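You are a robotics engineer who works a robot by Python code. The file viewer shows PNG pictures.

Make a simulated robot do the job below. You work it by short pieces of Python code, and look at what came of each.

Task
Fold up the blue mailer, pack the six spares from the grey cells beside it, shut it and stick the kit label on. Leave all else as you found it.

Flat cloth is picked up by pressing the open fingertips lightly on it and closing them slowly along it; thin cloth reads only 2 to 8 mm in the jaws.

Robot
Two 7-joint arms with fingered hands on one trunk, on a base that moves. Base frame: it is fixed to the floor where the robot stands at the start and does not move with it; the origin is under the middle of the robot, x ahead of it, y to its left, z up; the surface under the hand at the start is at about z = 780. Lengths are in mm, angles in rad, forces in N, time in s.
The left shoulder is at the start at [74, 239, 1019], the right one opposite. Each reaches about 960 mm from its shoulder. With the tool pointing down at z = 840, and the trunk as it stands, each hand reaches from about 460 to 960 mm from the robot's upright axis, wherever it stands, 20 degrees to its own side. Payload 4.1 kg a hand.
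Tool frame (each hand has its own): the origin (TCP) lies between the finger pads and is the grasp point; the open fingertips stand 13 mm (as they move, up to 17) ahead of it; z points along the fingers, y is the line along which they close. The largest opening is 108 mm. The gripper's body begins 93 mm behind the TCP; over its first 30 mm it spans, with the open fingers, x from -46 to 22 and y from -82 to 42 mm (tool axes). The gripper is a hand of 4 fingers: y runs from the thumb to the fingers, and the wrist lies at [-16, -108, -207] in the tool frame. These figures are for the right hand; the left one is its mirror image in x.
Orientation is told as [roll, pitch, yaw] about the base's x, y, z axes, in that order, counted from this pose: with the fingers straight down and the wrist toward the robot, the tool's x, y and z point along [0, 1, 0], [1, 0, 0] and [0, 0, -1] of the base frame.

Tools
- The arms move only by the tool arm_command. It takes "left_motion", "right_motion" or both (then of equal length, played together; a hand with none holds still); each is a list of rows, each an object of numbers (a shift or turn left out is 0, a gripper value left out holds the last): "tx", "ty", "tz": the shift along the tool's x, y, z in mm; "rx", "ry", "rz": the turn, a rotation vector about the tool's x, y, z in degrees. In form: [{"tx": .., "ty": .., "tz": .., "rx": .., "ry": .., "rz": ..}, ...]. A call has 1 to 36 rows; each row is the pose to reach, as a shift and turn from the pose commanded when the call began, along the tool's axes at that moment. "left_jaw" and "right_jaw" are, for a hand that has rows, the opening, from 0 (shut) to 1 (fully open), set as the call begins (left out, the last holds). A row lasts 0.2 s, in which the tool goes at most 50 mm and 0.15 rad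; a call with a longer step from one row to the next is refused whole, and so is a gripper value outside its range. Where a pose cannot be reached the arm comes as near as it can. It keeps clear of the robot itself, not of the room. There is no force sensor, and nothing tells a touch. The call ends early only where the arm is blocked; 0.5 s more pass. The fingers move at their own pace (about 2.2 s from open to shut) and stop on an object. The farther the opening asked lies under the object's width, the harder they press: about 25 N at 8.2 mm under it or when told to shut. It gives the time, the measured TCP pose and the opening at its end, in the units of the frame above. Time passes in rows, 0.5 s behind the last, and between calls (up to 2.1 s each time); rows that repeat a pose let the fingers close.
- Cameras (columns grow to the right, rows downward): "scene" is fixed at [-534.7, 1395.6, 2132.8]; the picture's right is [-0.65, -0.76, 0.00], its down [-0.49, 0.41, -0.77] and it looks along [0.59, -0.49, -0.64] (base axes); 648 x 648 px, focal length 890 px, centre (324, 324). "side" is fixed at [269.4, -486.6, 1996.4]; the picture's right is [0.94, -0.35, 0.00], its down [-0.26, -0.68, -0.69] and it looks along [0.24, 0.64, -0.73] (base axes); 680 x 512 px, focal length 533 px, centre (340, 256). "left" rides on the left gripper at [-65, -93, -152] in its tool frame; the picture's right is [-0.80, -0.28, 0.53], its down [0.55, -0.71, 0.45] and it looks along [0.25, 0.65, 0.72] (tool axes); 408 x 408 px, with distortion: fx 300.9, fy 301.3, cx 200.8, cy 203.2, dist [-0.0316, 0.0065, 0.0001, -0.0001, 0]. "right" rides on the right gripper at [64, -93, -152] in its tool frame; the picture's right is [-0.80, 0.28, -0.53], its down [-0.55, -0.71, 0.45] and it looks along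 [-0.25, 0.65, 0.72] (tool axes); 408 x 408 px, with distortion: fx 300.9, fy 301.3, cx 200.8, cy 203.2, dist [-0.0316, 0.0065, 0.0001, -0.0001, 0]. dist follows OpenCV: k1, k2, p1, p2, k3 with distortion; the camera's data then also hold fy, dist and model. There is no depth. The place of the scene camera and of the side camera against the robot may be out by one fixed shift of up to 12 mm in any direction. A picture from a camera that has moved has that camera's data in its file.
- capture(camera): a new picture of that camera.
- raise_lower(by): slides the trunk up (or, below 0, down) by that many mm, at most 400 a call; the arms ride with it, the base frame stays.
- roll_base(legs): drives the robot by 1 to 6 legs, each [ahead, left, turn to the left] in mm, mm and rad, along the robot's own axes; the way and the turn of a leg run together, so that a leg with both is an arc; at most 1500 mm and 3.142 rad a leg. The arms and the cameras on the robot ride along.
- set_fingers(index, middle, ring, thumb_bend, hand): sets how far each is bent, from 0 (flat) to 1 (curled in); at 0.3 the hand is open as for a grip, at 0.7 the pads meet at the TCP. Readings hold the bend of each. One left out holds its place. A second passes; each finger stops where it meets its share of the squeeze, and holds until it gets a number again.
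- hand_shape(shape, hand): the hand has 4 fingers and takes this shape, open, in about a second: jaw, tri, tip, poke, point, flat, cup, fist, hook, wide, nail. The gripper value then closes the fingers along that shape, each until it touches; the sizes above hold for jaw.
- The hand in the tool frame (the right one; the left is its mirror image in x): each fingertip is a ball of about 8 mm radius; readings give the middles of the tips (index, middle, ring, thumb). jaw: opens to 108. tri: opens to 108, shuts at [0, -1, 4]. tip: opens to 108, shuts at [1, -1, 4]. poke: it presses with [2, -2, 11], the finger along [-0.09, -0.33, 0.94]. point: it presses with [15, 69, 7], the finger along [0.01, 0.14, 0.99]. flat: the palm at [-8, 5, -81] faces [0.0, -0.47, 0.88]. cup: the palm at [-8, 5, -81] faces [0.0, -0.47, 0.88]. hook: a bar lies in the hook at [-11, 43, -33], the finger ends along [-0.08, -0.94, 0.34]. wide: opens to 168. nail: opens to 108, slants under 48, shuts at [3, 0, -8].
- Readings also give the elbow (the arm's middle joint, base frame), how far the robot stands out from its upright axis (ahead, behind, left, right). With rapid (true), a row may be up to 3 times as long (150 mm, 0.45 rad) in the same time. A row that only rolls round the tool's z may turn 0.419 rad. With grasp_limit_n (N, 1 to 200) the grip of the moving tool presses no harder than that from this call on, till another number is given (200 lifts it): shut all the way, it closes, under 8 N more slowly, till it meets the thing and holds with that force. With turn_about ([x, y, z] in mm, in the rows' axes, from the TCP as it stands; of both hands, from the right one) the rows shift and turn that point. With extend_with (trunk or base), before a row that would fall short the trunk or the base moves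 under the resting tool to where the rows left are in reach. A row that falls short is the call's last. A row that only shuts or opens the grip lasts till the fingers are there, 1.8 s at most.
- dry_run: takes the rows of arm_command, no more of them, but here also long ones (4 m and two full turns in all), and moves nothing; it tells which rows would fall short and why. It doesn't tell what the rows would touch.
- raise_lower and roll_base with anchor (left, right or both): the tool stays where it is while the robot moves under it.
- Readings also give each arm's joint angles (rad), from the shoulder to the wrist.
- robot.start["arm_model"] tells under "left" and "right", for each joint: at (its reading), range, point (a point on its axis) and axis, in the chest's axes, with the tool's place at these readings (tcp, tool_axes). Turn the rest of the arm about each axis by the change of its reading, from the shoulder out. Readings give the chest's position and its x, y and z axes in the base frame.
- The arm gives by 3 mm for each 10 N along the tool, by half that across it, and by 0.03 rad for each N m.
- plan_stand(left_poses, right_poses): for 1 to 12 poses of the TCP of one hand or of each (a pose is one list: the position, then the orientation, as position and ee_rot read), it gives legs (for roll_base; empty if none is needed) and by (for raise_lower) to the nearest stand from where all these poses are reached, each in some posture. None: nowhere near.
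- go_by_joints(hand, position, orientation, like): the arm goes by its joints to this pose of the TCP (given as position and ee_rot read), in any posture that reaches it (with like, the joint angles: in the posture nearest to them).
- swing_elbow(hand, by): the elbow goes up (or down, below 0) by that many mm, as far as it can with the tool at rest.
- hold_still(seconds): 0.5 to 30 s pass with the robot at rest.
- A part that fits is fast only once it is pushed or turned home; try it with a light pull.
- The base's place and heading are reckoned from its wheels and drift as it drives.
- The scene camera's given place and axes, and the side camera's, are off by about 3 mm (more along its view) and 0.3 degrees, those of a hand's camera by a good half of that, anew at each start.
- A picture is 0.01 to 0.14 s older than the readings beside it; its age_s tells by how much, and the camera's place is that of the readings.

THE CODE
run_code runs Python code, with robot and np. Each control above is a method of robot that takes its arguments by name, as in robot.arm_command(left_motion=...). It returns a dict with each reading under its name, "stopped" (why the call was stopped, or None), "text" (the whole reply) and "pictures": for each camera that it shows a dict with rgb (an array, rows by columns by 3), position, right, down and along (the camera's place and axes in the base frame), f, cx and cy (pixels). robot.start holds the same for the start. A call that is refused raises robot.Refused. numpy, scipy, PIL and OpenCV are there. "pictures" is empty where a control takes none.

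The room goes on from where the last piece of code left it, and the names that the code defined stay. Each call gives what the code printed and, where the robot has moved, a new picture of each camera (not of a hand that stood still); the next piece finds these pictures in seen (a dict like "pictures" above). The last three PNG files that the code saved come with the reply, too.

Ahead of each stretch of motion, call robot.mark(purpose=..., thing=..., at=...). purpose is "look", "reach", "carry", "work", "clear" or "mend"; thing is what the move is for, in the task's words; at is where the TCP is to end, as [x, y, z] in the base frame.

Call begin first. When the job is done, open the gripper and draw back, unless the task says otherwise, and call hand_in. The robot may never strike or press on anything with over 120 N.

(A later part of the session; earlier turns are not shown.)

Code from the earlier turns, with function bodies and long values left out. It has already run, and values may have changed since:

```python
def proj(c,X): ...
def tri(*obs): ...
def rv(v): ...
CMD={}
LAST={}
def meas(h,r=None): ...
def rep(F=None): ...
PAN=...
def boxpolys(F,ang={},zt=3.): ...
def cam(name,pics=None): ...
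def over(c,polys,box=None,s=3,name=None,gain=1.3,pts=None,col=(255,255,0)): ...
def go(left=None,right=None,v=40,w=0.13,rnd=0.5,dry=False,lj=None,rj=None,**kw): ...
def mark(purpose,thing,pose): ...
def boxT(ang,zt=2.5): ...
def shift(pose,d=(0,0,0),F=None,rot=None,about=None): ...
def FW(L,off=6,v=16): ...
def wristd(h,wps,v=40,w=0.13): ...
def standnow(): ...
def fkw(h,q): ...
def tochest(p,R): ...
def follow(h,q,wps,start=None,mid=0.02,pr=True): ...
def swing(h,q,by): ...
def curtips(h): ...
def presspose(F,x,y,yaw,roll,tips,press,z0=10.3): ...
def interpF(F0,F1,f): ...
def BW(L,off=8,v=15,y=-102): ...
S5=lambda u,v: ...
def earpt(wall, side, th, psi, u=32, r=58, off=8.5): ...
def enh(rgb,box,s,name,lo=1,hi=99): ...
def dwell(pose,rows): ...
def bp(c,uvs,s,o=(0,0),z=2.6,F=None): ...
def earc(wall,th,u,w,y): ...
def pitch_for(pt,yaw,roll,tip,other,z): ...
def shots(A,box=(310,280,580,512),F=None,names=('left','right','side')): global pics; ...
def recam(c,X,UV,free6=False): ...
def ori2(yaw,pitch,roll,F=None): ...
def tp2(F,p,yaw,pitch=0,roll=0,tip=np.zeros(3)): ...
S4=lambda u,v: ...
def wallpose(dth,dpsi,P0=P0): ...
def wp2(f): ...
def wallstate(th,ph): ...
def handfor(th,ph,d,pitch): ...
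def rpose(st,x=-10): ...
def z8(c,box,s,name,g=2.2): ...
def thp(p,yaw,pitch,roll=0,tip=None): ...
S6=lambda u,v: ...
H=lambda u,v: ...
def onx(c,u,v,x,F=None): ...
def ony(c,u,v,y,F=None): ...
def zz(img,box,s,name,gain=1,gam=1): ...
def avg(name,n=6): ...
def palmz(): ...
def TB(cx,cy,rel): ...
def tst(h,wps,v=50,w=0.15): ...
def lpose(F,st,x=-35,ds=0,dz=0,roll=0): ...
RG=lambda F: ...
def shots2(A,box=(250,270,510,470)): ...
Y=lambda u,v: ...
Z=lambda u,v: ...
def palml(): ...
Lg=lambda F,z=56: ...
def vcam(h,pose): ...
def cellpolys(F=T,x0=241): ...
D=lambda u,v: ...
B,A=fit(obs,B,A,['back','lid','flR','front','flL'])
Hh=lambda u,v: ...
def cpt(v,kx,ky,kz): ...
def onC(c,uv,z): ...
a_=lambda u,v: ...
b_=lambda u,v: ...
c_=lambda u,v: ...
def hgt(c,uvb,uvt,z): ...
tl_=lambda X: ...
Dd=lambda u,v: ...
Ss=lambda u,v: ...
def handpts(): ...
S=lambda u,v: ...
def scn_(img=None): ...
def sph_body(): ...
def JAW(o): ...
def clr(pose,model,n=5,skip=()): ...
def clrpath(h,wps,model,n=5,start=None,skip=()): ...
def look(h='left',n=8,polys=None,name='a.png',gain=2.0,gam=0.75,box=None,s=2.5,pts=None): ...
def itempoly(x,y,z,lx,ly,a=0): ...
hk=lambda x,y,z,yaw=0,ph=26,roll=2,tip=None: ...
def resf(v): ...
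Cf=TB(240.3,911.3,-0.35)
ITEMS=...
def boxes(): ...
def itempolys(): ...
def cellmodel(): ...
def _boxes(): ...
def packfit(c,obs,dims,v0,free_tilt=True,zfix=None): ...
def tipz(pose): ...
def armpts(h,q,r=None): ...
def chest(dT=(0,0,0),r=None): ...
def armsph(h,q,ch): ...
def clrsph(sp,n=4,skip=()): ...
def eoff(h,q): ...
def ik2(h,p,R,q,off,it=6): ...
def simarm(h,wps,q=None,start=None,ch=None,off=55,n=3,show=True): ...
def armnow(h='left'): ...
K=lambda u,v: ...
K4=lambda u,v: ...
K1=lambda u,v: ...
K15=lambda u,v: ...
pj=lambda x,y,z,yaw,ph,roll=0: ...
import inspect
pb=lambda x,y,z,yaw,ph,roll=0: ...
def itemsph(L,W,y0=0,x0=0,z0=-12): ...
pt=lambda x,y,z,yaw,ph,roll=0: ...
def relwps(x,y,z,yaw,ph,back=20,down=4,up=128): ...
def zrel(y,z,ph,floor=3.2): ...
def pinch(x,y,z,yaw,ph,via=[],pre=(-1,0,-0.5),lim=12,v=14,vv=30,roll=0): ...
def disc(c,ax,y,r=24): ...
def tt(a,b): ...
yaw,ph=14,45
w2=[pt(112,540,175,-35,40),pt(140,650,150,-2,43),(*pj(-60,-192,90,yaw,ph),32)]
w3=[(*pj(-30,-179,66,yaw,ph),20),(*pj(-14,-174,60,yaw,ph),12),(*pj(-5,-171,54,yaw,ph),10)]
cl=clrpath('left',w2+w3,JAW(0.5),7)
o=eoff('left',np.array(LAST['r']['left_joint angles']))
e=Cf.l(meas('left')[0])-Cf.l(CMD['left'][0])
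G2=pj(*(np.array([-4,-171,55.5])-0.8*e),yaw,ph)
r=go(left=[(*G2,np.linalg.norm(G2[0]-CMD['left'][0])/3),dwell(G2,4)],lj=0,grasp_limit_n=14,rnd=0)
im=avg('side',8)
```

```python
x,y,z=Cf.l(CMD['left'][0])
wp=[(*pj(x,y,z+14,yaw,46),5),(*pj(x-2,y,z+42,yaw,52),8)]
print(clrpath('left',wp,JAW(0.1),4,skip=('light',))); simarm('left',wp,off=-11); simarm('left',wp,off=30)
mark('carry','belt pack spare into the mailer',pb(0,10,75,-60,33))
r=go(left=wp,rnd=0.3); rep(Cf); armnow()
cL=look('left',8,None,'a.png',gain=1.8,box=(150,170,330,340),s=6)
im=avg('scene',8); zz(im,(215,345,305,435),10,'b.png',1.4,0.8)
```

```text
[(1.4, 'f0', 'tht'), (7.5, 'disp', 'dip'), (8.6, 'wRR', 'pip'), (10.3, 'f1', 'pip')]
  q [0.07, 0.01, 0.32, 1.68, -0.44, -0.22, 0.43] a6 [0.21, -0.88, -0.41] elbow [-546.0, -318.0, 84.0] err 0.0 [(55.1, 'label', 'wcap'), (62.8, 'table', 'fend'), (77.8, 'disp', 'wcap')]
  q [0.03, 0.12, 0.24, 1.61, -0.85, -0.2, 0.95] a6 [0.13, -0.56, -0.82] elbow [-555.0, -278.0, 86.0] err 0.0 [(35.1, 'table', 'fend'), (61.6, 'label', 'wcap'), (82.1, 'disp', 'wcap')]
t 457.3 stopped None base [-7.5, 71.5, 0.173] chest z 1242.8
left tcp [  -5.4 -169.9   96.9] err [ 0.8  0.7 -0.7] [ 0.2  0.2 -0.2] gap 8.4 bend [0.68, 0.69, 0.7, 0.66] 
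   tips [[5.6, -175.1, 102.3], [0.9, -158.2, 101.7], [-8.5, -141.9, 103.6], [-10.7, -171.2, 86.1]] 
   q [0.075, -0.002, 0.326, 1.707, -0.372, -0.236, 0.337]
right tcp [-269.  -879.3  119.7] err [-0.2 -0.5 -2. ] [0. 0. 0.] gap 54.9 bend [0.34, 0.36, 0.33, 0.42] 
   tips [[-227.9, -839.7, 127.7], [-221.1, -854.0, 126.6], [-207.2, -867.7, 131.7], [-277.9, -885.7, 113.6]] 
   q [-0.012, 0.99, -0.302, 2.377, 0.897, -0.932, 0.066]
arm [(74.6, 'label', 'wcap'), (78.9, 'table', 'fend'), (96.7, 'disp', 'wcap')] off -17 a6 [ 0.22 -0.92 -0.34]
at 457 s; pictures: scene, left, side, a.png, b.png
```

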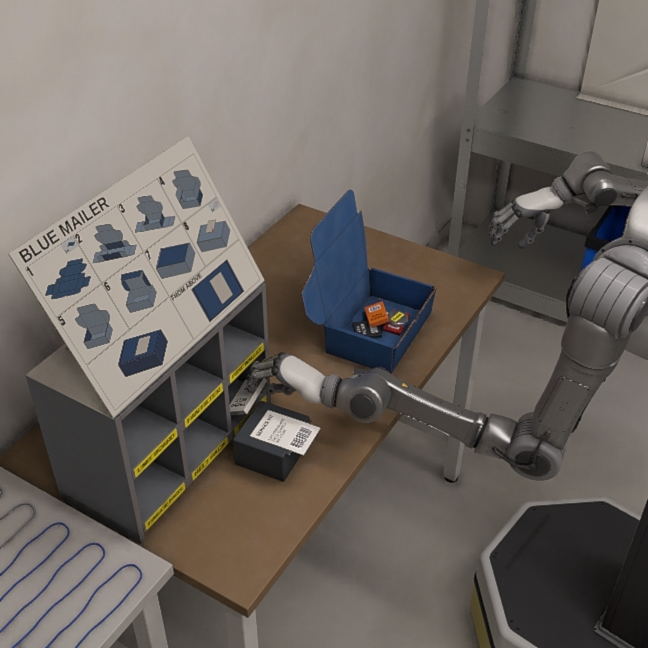

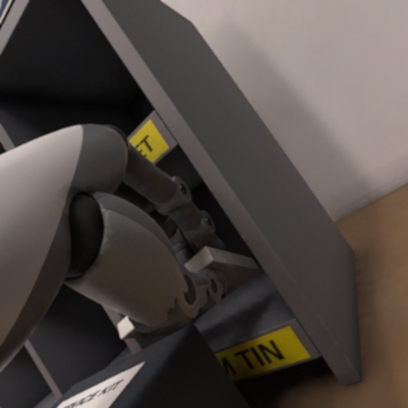

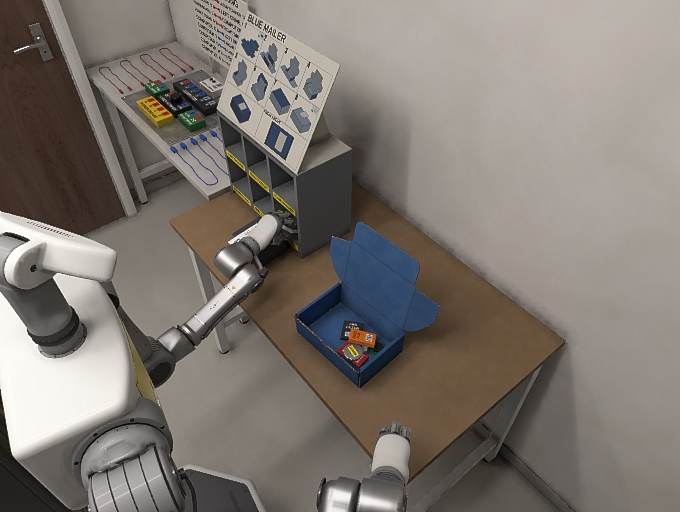

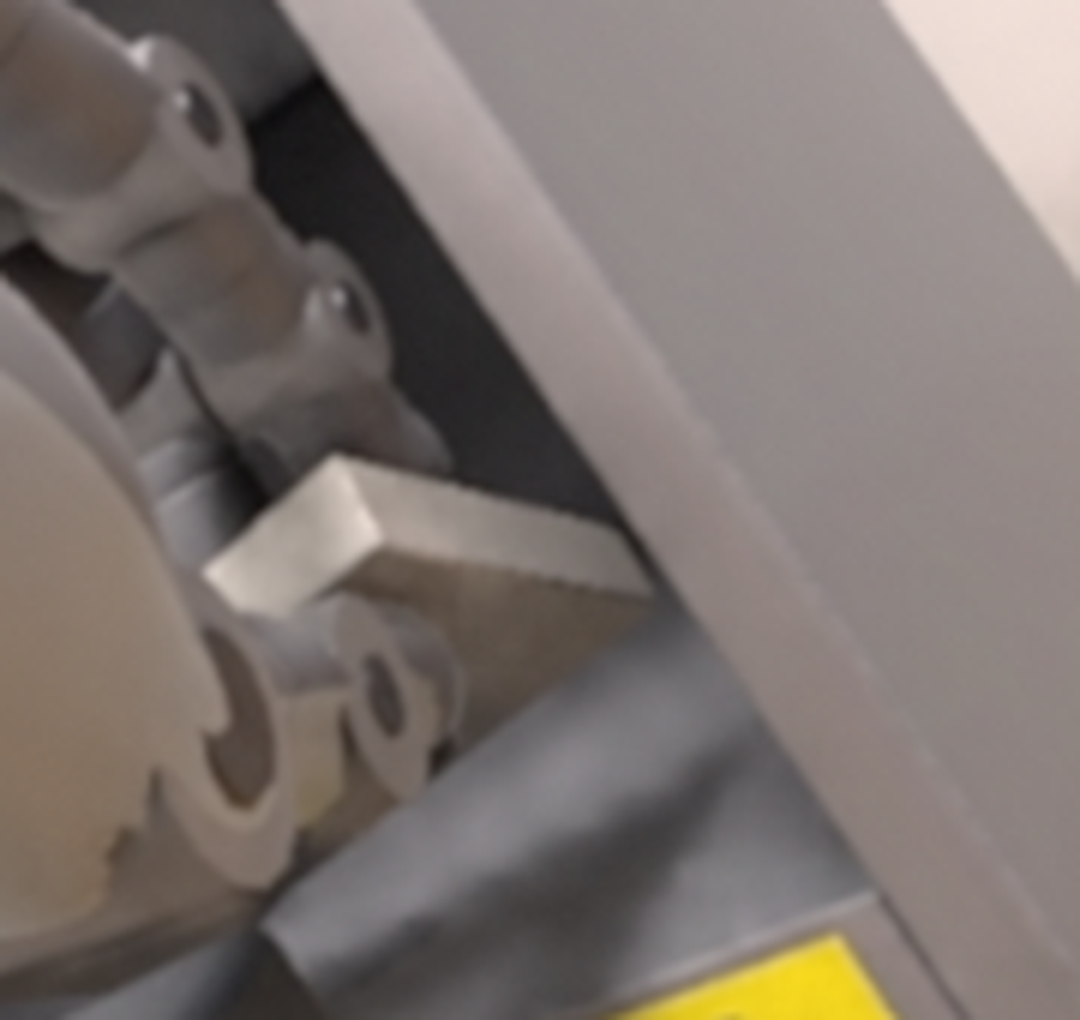

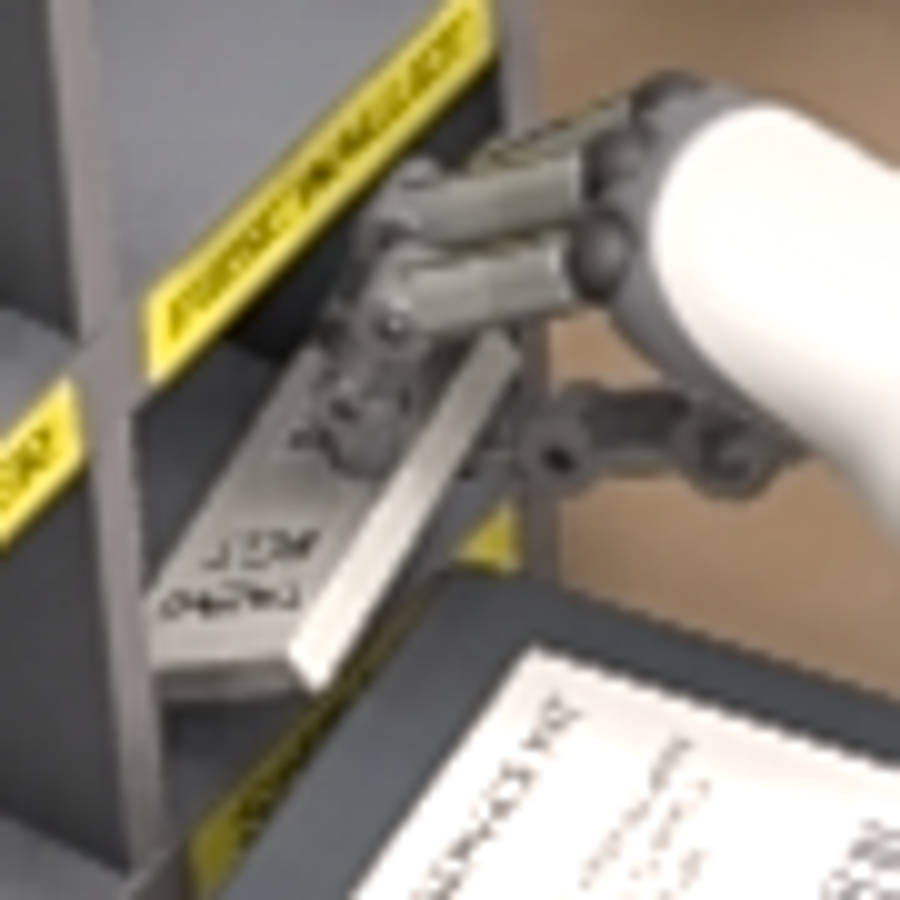

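```python
zz(cL['rgb'],(100,295,170,365),12,'a.png',1.6,0.8)
p,R=meas('left'); cN=scn_(im)
Xs=[]
for a,b in (((150+340/6,170+455/6),(493,332)),((150+383/6,170+543/6),(520,358)),((117.3,325.5),(288,655)),((122,338.5),(317,693))):
    X,e=tri((cL,*a),(cN,215+b[0]/10,345+b[1]/10)); Xs.append(X); print(Cf.l(X).round(1),(R.T@(X-p)).round(1),e)
from scipy.optimize import least_squares
def beltc(v):
    Q=rv(v[3:]); return lambda s: v[:3]+Q@(np.array(s)*[90,10.5,55.5])
obs=[(cL,(0,1,0),(150+340/6,170+455/6)),(cL,(0,0,0),(150+383/6,170+543/6)),(cL,(0,0,1),(150+655/6,170+597/6)),(cL,(0,1,1),(150+618/6,170+530/6)),(cL,(1,0,0),(122,338.5)),
     (cN,(0,1,0),(215+49.3,345+33.2)),(cN,(0,0,0),(215+52,345+35.8)),(cN,(1,1,0),(215+28.8,345+65.5)),(cN,(1,0,0),(215+31.7,345+69.3))]
f=lambda v: np.concatenate([np.ravel(proj(c,p+R@beltc(v)(s)))-uv for c,s,uv in obs])
sol=least_squares(f,[-15,-5,-15,0,-0.3,0]); print(sol.x.round(2),f(sol.x).round(1))
BC=np.array([beltc(sol.x)((a,b,c)) for a in (0,1) for b in (0,1) for c in (0,1)]); print(BC.round(1)); print(Cf.l(BC@R.T+p).round(1))
```

```text
[  -7.5 -180.3  106.8] [-9.5  5.  -9.7] [array([ 0.1, -0.8]), array([0. , 0.3])]
[ -12.2 -182.6   98.5] [-10.7  -4.7  -8.7] [array([ 0.4, -2.6]), array([0.1, 0.8])]
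[-19.9 -91.6  94.8] [79.5  0.9  5.1] [array([ 0.9, -3.6]), array([0.4, 1.2])]
[-24.5 -93.7  85.7] [78.5 -9.4  6.8] [array([ 0.6, -2.7]), array([0.3, 0.8])]
[-10.01  -5.82  -8.69  -0.11  -0.17  -0.06] [-0.  -0.1  0.1 -0.5  0.3  0.5 -0.7 -0.2  0.6 -1.1  0.1  0.4  0.3  1.4
  0.6  1.5  0.7  1.2]
[[-10.   -5.8  -8.7]
 [-19.1   0.4  45.7]
 [ -9.3   4.6  -9.8]
 [-18.3  10.8  44.6]
 [ 78.6 -10.4   6.6]
 [ 69.5  -4.2  61. ]
 [ 79.3  -0.    5.5]
 [ 70.2   6.2  59.9]]
[[ -13.1 -182.1   97.6]
 [  34.3 -179.7   68.9]
 [  -7.8 -180.1  106.5]
 [  39.6 -177.7   77.8]
 [ -25.3  -93.9   85. ]
 [  22.1  -91.4   56.3]
 [ -20.1  -91.9   93.9]
 [  27.3  -89.4   65.1]]
at 457 s; pictures: a.png
```

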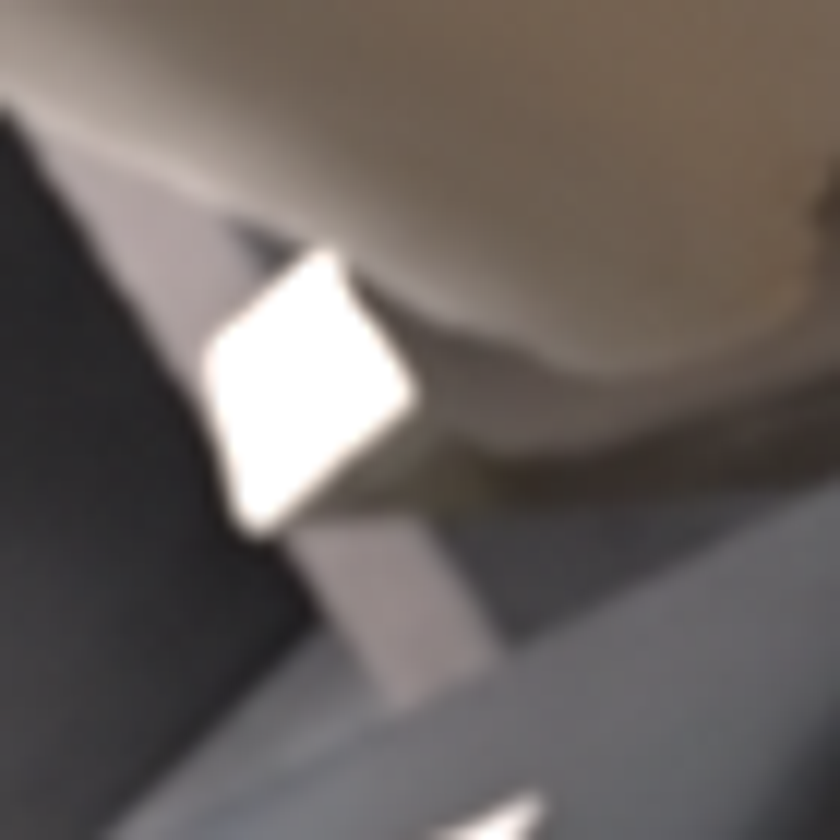

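```python
cS=cam('side',{'side':robot.capture(camera='side')['pictures']['side']}); ims=avg('side',8); zz(ims,(320,305,400,385),12,'a.png',1.3,0.8)
ITEMS.pop('light',None)
g=[(a,b,c) for a in np.linspace(0,1,7) for b in (0.5,) for c in np.linspace(0,1,5)]
MB=JAW(0.1)+[('item',*beltc(sol.x)((0.05+0.9*a,b,0.08+0.84*c)),6.5) for a,b,c in g]
for sx,sy,syaw,ph,ro in ((-12,16,-50,28,9),(-14,16,-58,28,9),(-16,18,-65,26,9),(-12,14,-58,32,9)):
    P0=pb(sx,sy,0,syaw,ph,ro); L=B.l(BC@P0[1].T+P0[0]); z=12.5-L[:,2].min(); Pz=pb(sx,sy,z,syaw,ph,ro); L=B.l(BC@Pz[1].T+Pz[0])
    a,b=L[1,:2],L[5,:2]; l=(b-a)/np.linalg.norm(b-a); n=np.array([-l[1],l[0]])
    print((sx,sy,syaw,ph,ro),round(z,1),L[[1,5]].round().tolist(),[(q+55*n).round().tolist() for q in (b,a)],clr(Pz,MB,3))
    print('     ',clr(shift(Pz,(20*n[0],20*n[1],-6),B),JAW(0.42),3))
x,y,z=Cf.l(CMD['left'][0])
wp=[(*pj(-24,y-1,112,yaw,54),14),(*pj(-62,y-4,142,yaw-2,55),22),pt(150,660,172,-12,48),pt(135,520,172,-38,38)]
print(clrpath('left',wp,MB,6))
for off in (-17,60): simarm('left',wp,off=off)
```

```text
(-12, 16, -50, 28, 9) 56.7 [[-8.0, -9.0, 14.0], [63.0, 47.0, 12.0]] [[29.0, 90.0], [-41.0, 35.0]] [(7.5, 'bF', 'thm'), (10.5, 'bB', 'item'), (12.7, 'table', 'item')]
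      [(-6.0, 'bF', 'thm'), (18.0, 'bL', 'thm'), (25.8, 'table', 'tht')]
(-14, 16, -58, 28, 9) 56.7 [[-13.0, -9.0, 14.0], [65.0, 36.0, 12.0]] [[37.0, 83.0], [-41.0, 38.0]] [(9.5, 'bB', 'item'), (9.9, 'bF', 'thm'), (12.7, 'table', 'item')]
      [(-1.7, 'bF', 'thm'), (10.0, 'bL', 'thm'), (25.8, 'table', 'tht')]
(-16, 18, -65, 26, 9) 57.6 [[-19.0, -6.0, 14.0], [64.0, 30.0, 12.0]] [[42.0, 80.0], [-40.0, 45.0]] [(10.7, 'bB', 'item'), (12.6, 'table', 'item'), (15.5, 'bF', 'thm')]
      [(4.5, 'bF', 'thm'), (6.5, 'bL', 'thm'), (27.6, 'table', 'tht')]
(-12, 14, -58, 32, 9) 54.9 [[-10.0, -14.0, 14.0], [69.0, 30.0, 12.0]] [[42.0, 78.0], [-37.0, 34.0]] [(5.3, 'bF', 'thm'), (6.0, 'bB', 'item'), (12.8, 'table', 'item')]
      [(-7.5, 'bF', 'thm'), (6.0, 'bL', 'thm'), (22.2, 'table', 'tht')]
[(9.1, 'disp', 'item'), (9.6, 'f1', 'pip'), (9.7, 'wRR', 'pip'), (11.2, 'f0', 'item'), (12.9, 'lid', 'item'), (15.2, 'wMR', 'item')]
  q [0.09, -0.0, 0.26, 2.29, 0.75, -1.27, -0.53] a6 [-0.42, -0.76, 0.49] elbow [-540.0, -327.0, 85.0] err 0.0 [(72.9, 'label', 'wcap'), (74.9, 'table', 'fend'), (95.2, 'disp', 'wcap')]
  q [0.02, 0.2, 0.1, 2.29, 0.75, -1.08, -0.36] a6 [-0.5, -0.8, 0.34] elbow [-553.0, -250.0, 90.0] err 0.0 [(34.6, 'table', 'fend'), (71.8, 'label', 'fore'), (85.9, 'disp', 'fore')]
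at 457 s; pictures: a.png
```

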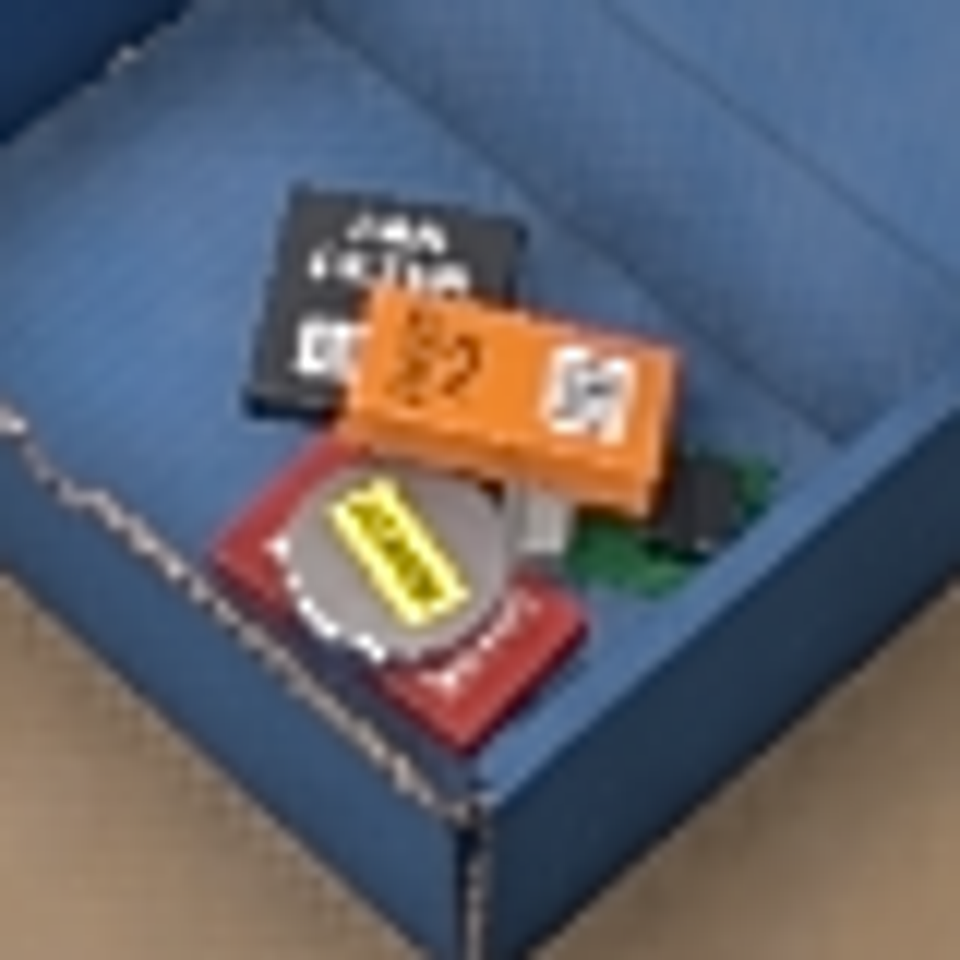

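```python
sx,sy,syaw,ph,ro=-16,19,-67,25,9
wp=[(*pj(-24,y-1,113,yaw,54),12),(*pj(-64,y-4,144,yaw-2,55),20),pt(138,660,174,-12,48),pt(116,520,176,-40,37,3),pb(sx-8,sy+14,152,syaw,ph+2,ro-2)]
print(clrpath('left',wp,MB,6))
r=go(left=wp,v=32,w=0.1); rep(B); armnow()
cL=look('left',8,None,'a.png',gain=1.5,gam=0.8)
p,R=meas('left'); im=avg('side',8); cS['rgb']=im
W_=BC@R.T+p; over(cS,{'t':W_[[2,3,7,6,2]],'b':W_[[0,1,5,4,0]]},(290,260,410,380),8,'b.png')
```

```text
[(9.1, 'disp', 'item'), (9.5, 'f1', 'pip'), (9.7, 'wRR', 'pip'), (11.2, 'f0', 'item'), (15.2, 'wMR', 'item'), (22.7, 'label', 'item')]
t 462.0 stopped None base [-7.5, 71.5, 0.173] chest z 1243.1
left tcp [-24.2  37.  154.5] err [-0.2  4.   2.5] [0.1 0.2 0.3] gap 8.5 bend [0.69, 0.7, 0.7, 0.66] 
   tips [[-29.3, 23.3, 154.4], [-12.6, 31.9, 157.7], [1.9, 42.3, 161.9], [-27.6, 47.1, 147.2]] 
   q [0.445, 0.963, -0.805, 2.175, 0.627, -0.553, 0.253]
right tcp [-217.  -322.2  119.9] err [-0.3  0.  -1.8] [0. 0. 0.] gap 54.9 bend [0.34, 0.36, 0.33, 0.42] 
   tips [[-172.5, -286.5, 127.9], [-166.9, -301.4, 126.8], [-154.4, -316.3, 131.9], [-226.5, -327.7, 113.8]] 
   q [-0.014, 0.99, -0.3, 2.377, 0.895, -0.932, 0.066]
arm [(140.5, 'lid', 'wcap'), (177.2, 'bF', 'fore'), (178.3, 'bL', 'fore')] off 271 a6 [-0.87 -0.35 -0.34]
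at 462 s; pictures: scene, left, side, a.png, b.png
```

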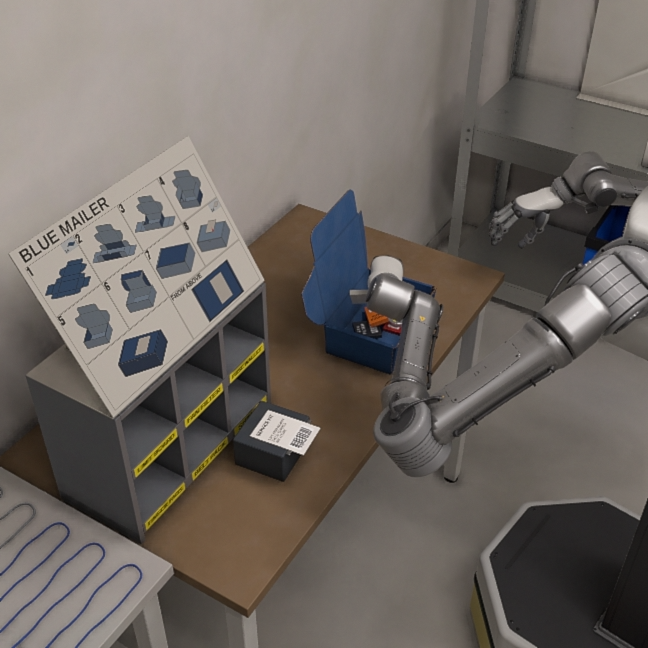

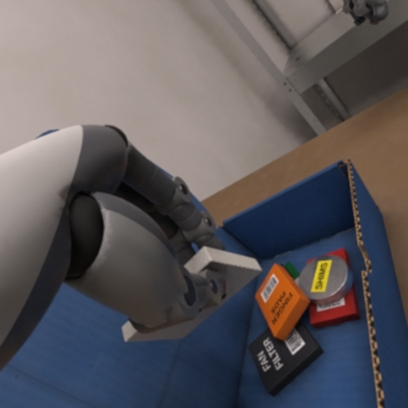

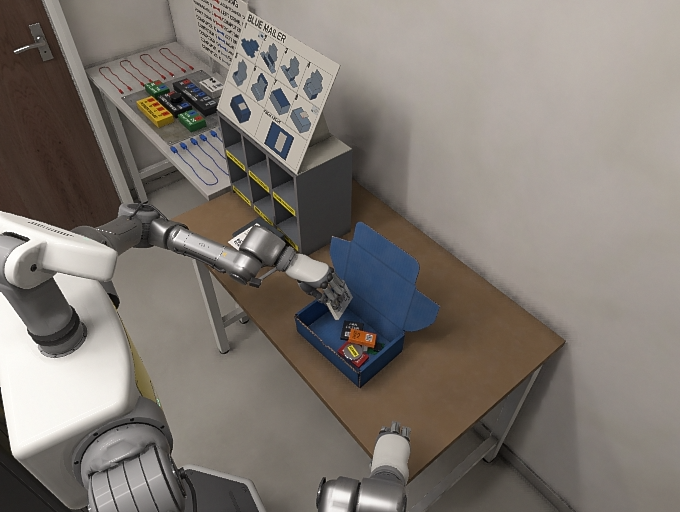

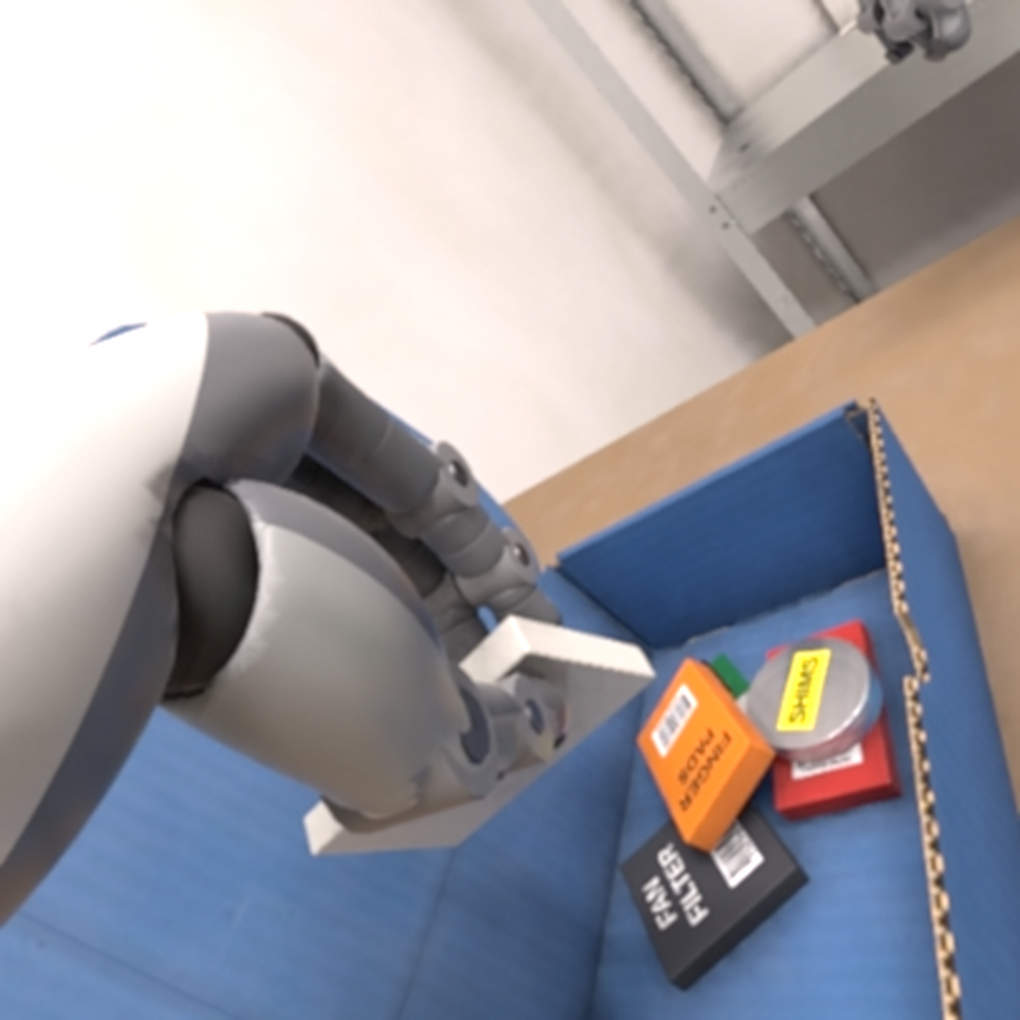

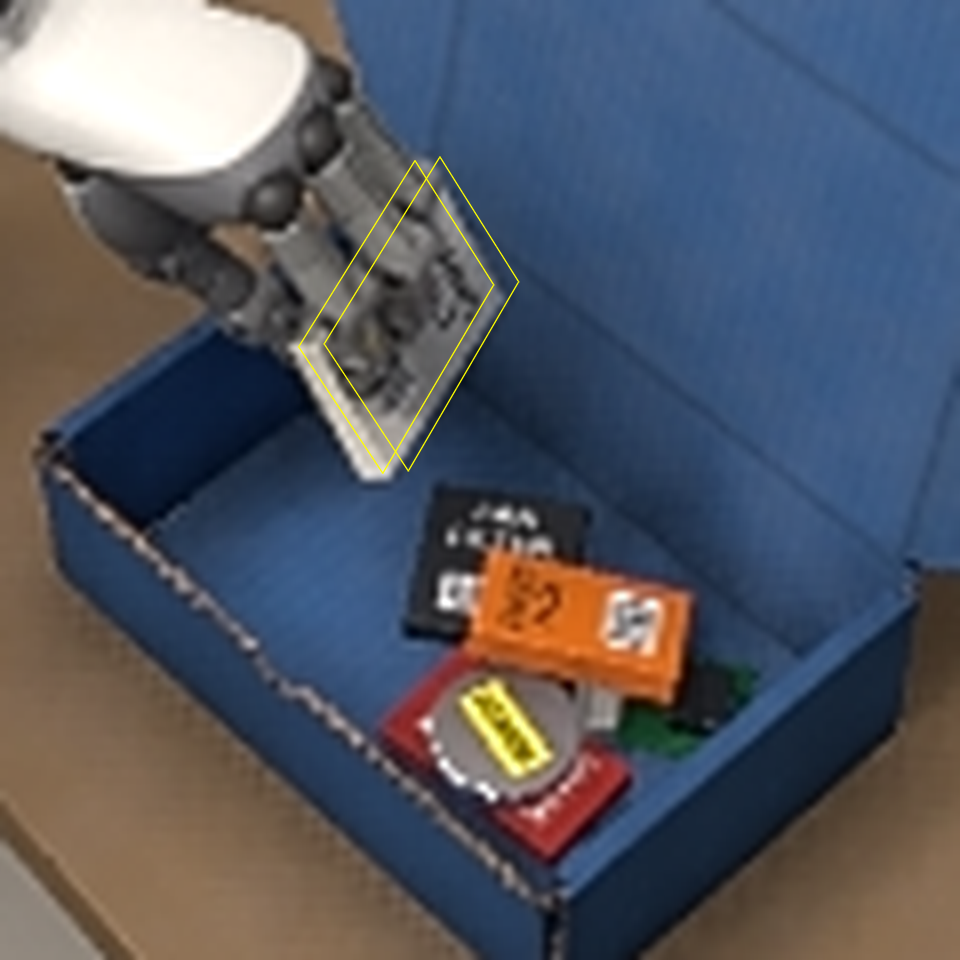

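```python
sx,sy,syaw,ph,ro=-15,17,-67,25,10; z=59
dn=[pb(sx-4,sy+4,118,syaw,ph,ro),(*pb(sx,sy,85,syaw,ph,ro),22),(*pb(sx,sy,z,syaw,ph,ro),10)]
print(clrpath('left',dn,MB,4))
for off in (200,270): simarm('left',dn,off=off)
mark('carry','belt pack spare into the mailer',dn[-1]); r=go(left=dn,v=30); rep(B)
c0=dict(robot.capture(camera='left')['pictures']['left']); over(c0,None,None,2.0,'a.png')
assert not r['stopped']
n=np.array([-0.3,0.954])
w1=[(*pb(sx+15*n[0],sy+15*n[1],z-5,syaw,ph,ro),3.2),(*pb(sx+22*n[0],sy+22*n[1],z+22,syaw,ph,ro),16),pb(sx+30*n[0],sy+30*n[1],130,syaw,ph+2,ro-4)]
print(clrpath('left',w1,JAW(0.4),3))
mark('clear','belt pack spare',w1[-1]); r=go(left=w1,lj=0.42); print(r['left_finger_gap'],r['stopped'])
c1=dict(robot.capture(camera='left')['pictures']['left']); over(c1,boxpolys(B,A),None,2.0,'b.png')
im=avg('side',8); zz(im,(290,270,410,390),8,'c.png',1.3,0.8)
```

```text
[(9.2, 'bB', 'item'), (14.9, 'table', 'item'), (18.8, 'bF', 'thm'), (19.3, 'lid', 'item')]
  q [0.27, 0.63, -0.62, 1.99, 0.69, -0.67, -0.21] a6 [-0.83, -0.56, 0.01] elbow [-450.0, -138.0, 164.0] err 0.0 [(102.7, 'bL', 'wcap'), (104.2, 'bF', 'wcap'), (132.6, 'lid', 'wcap')]
  q [0.7, 0.98, -1.35, 1.79, -0.41, -0.19, 1.31] a6 [-0.31, 0.35, -0.88] elbow [-345.0, -82.0, 305.0] err 0.0 [(72.0, 'bF', 'fore'), (72.4, 'bL', 'fore'), (97.4, 'table', 'fend')]
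t 464.1 stopped None base [-7.5, 71.5, 0.173] chest z 1243.1
left tcp [-15.8  17.1  61.6] err [-0.8  0.1  2.6] [-0.2  0.1 -0.1] gap 8.8 bend [0.69, 0.7, 0.7, 0.65] 
   tips [[-20.9, 3.4, 60.6], [-4.4, 11.9, 65.0], [10.0, 22.0, 70.2], [-18.9, 27.5, 54.6]] 
   q [0.393, 0.812, -0.88, 1.976, 0.501, -0.473, 0.148]
right tcp [-216.8 -322.5  119.7] err [-0.1 -0.3 -2. ] [0. 0. 0.] gap 54.9 bend [0.34, 0.36, 0.33, 0.42] 
   tips [[-172.3, -286.8, 127.7], [-166.8, -301.7, 126.6], [-154.2, -316.6, 131.7], [-226.3, -328.0, 113.6]] 
   q [-0.014, 0.99, -0.3, 2.377, 0.895, -0.932, 0.066]
[(11.9, 'bF', 'thm'), (12.1, 'bL', 'thm'), (32.0, 'table', 'tht')]
43.7 None
at 468 s; pictures: scene, left, side, a.png, b.png, c.png
```

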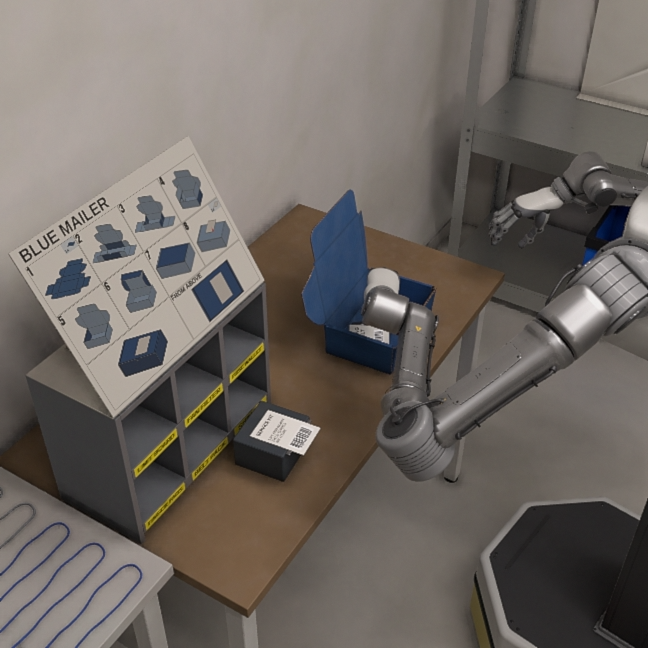

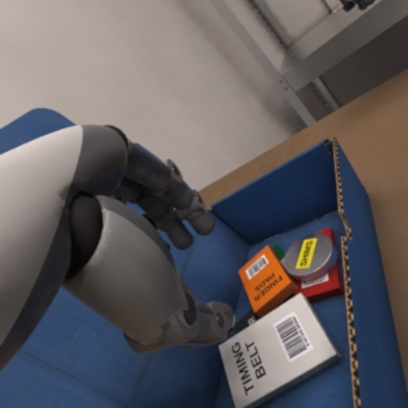

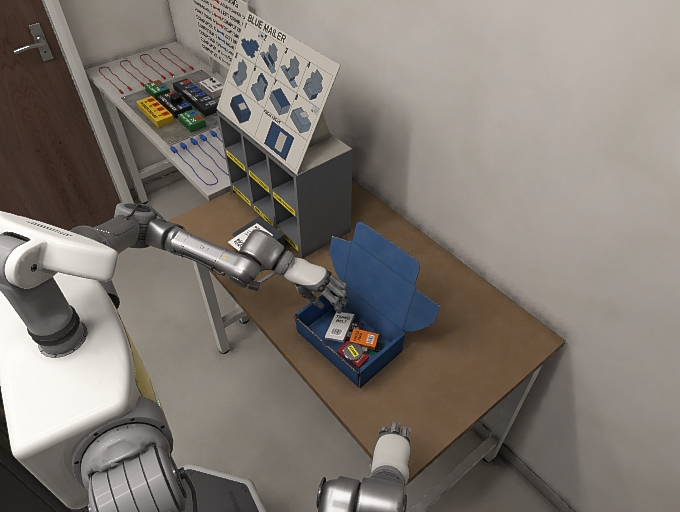

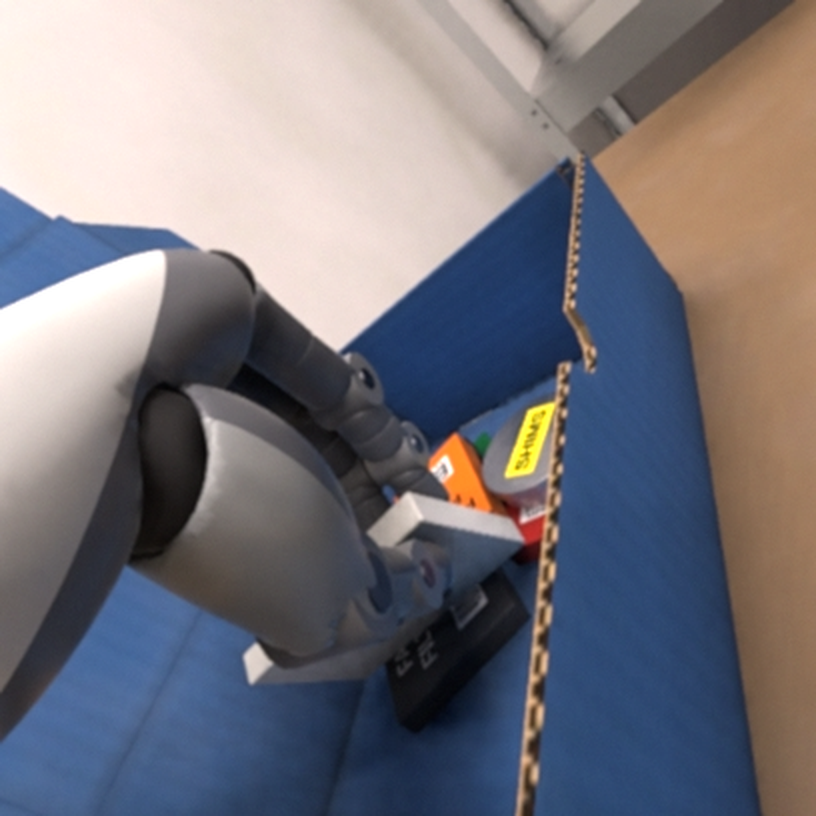

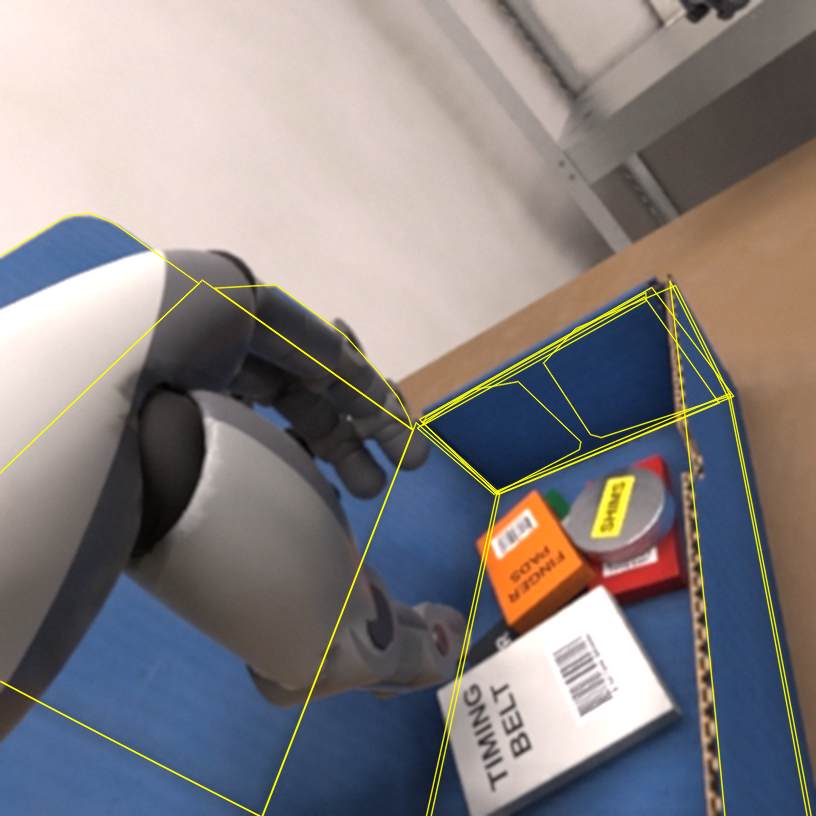

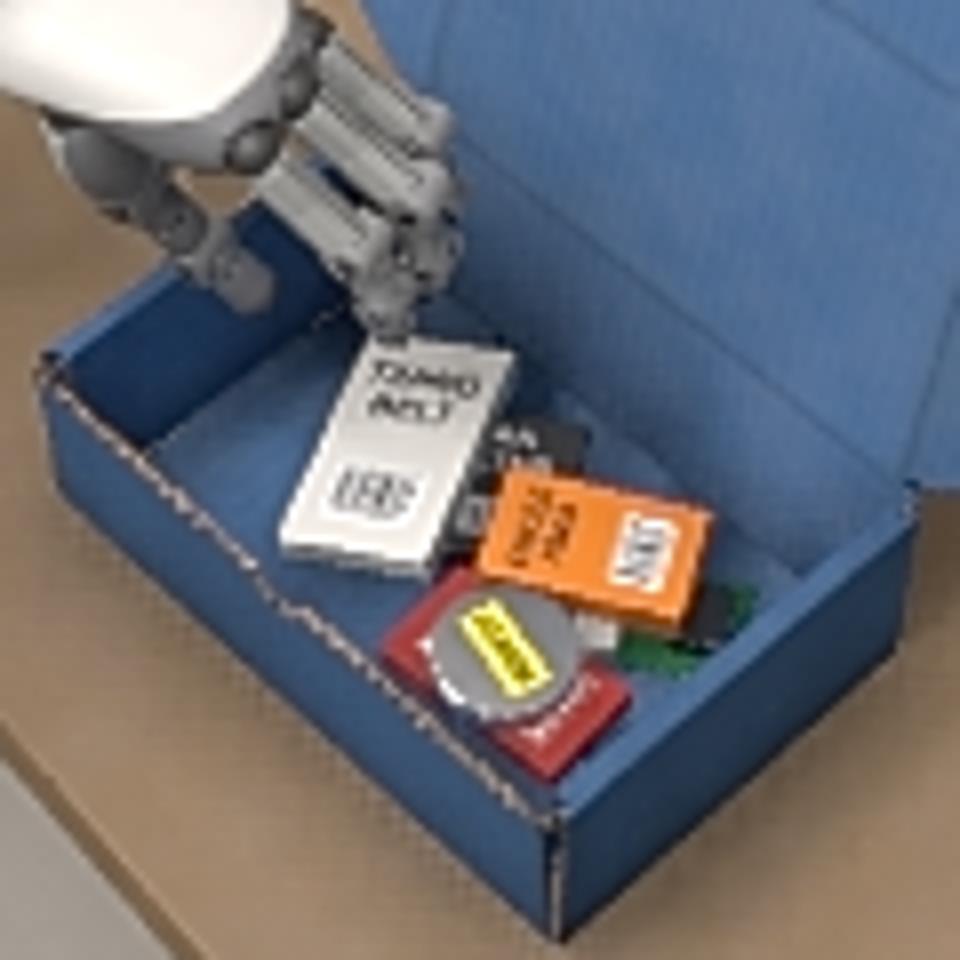

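```python
for k in ('back','lid','tuck','flL','flR','front'): print(k,PAN[k])
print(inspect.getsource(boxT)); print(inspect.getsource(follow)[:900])
pics={n:robot.capture(camera=n)['pictures'][n] for n in ('scene','side','left','right')}
cS=cam('side',pics); cS['rgb']=avg('side',10); over(cS,{k:v for k,v in boxpolys(B,A).items() if k in('lid','tuck','flL','flR','back','front')},(320,210,450,345),8,'a.png')
cR=look('right',8,{k:v for k,v in boxpolys(B,A).items() if k in('lid','tuck','flL','flR','back','front')},'b.png',gain=1.3,gam=0.85)
```

```text
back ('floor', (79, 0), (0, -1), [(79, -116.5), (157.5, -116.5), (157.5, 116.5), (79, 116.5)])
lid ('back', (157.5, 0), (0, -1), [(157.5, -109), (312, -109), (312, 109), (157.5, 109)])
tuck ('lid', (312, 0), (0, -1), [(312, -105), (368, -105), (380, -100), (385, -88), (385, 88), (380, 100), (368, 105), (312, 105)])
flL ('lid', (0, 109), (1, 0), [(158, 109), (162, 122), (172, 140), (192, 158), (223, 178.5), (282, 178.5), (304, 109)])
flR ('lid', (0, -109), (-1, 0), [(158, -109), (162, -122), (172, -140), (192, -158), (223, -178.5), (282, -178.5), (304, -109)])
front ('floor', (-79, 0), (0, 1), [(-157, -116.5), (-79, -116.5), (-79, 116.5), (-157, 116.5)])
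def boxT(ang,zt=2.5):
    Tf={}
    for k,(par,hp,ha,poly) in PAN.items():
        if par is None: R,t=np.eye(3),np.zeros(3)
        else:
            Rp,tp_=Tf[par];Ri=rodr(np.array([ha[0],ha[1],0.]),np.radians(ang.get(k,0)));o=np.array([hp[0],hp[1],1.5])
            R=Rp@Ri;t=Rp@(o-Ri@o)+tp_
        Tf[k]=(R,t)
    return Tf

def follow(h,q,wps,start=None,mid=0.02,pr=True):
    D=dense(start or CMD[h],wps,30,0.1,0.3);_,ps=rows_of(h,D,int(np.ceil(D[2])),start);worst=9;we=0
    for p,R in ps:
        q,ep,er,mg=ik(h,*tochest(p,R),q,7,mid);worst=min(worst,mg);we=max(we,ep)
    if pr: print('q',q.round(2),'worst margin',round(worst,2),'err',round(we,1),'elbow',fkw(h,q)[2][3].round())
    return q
at 468 s; pictures: a.png, b.png
```

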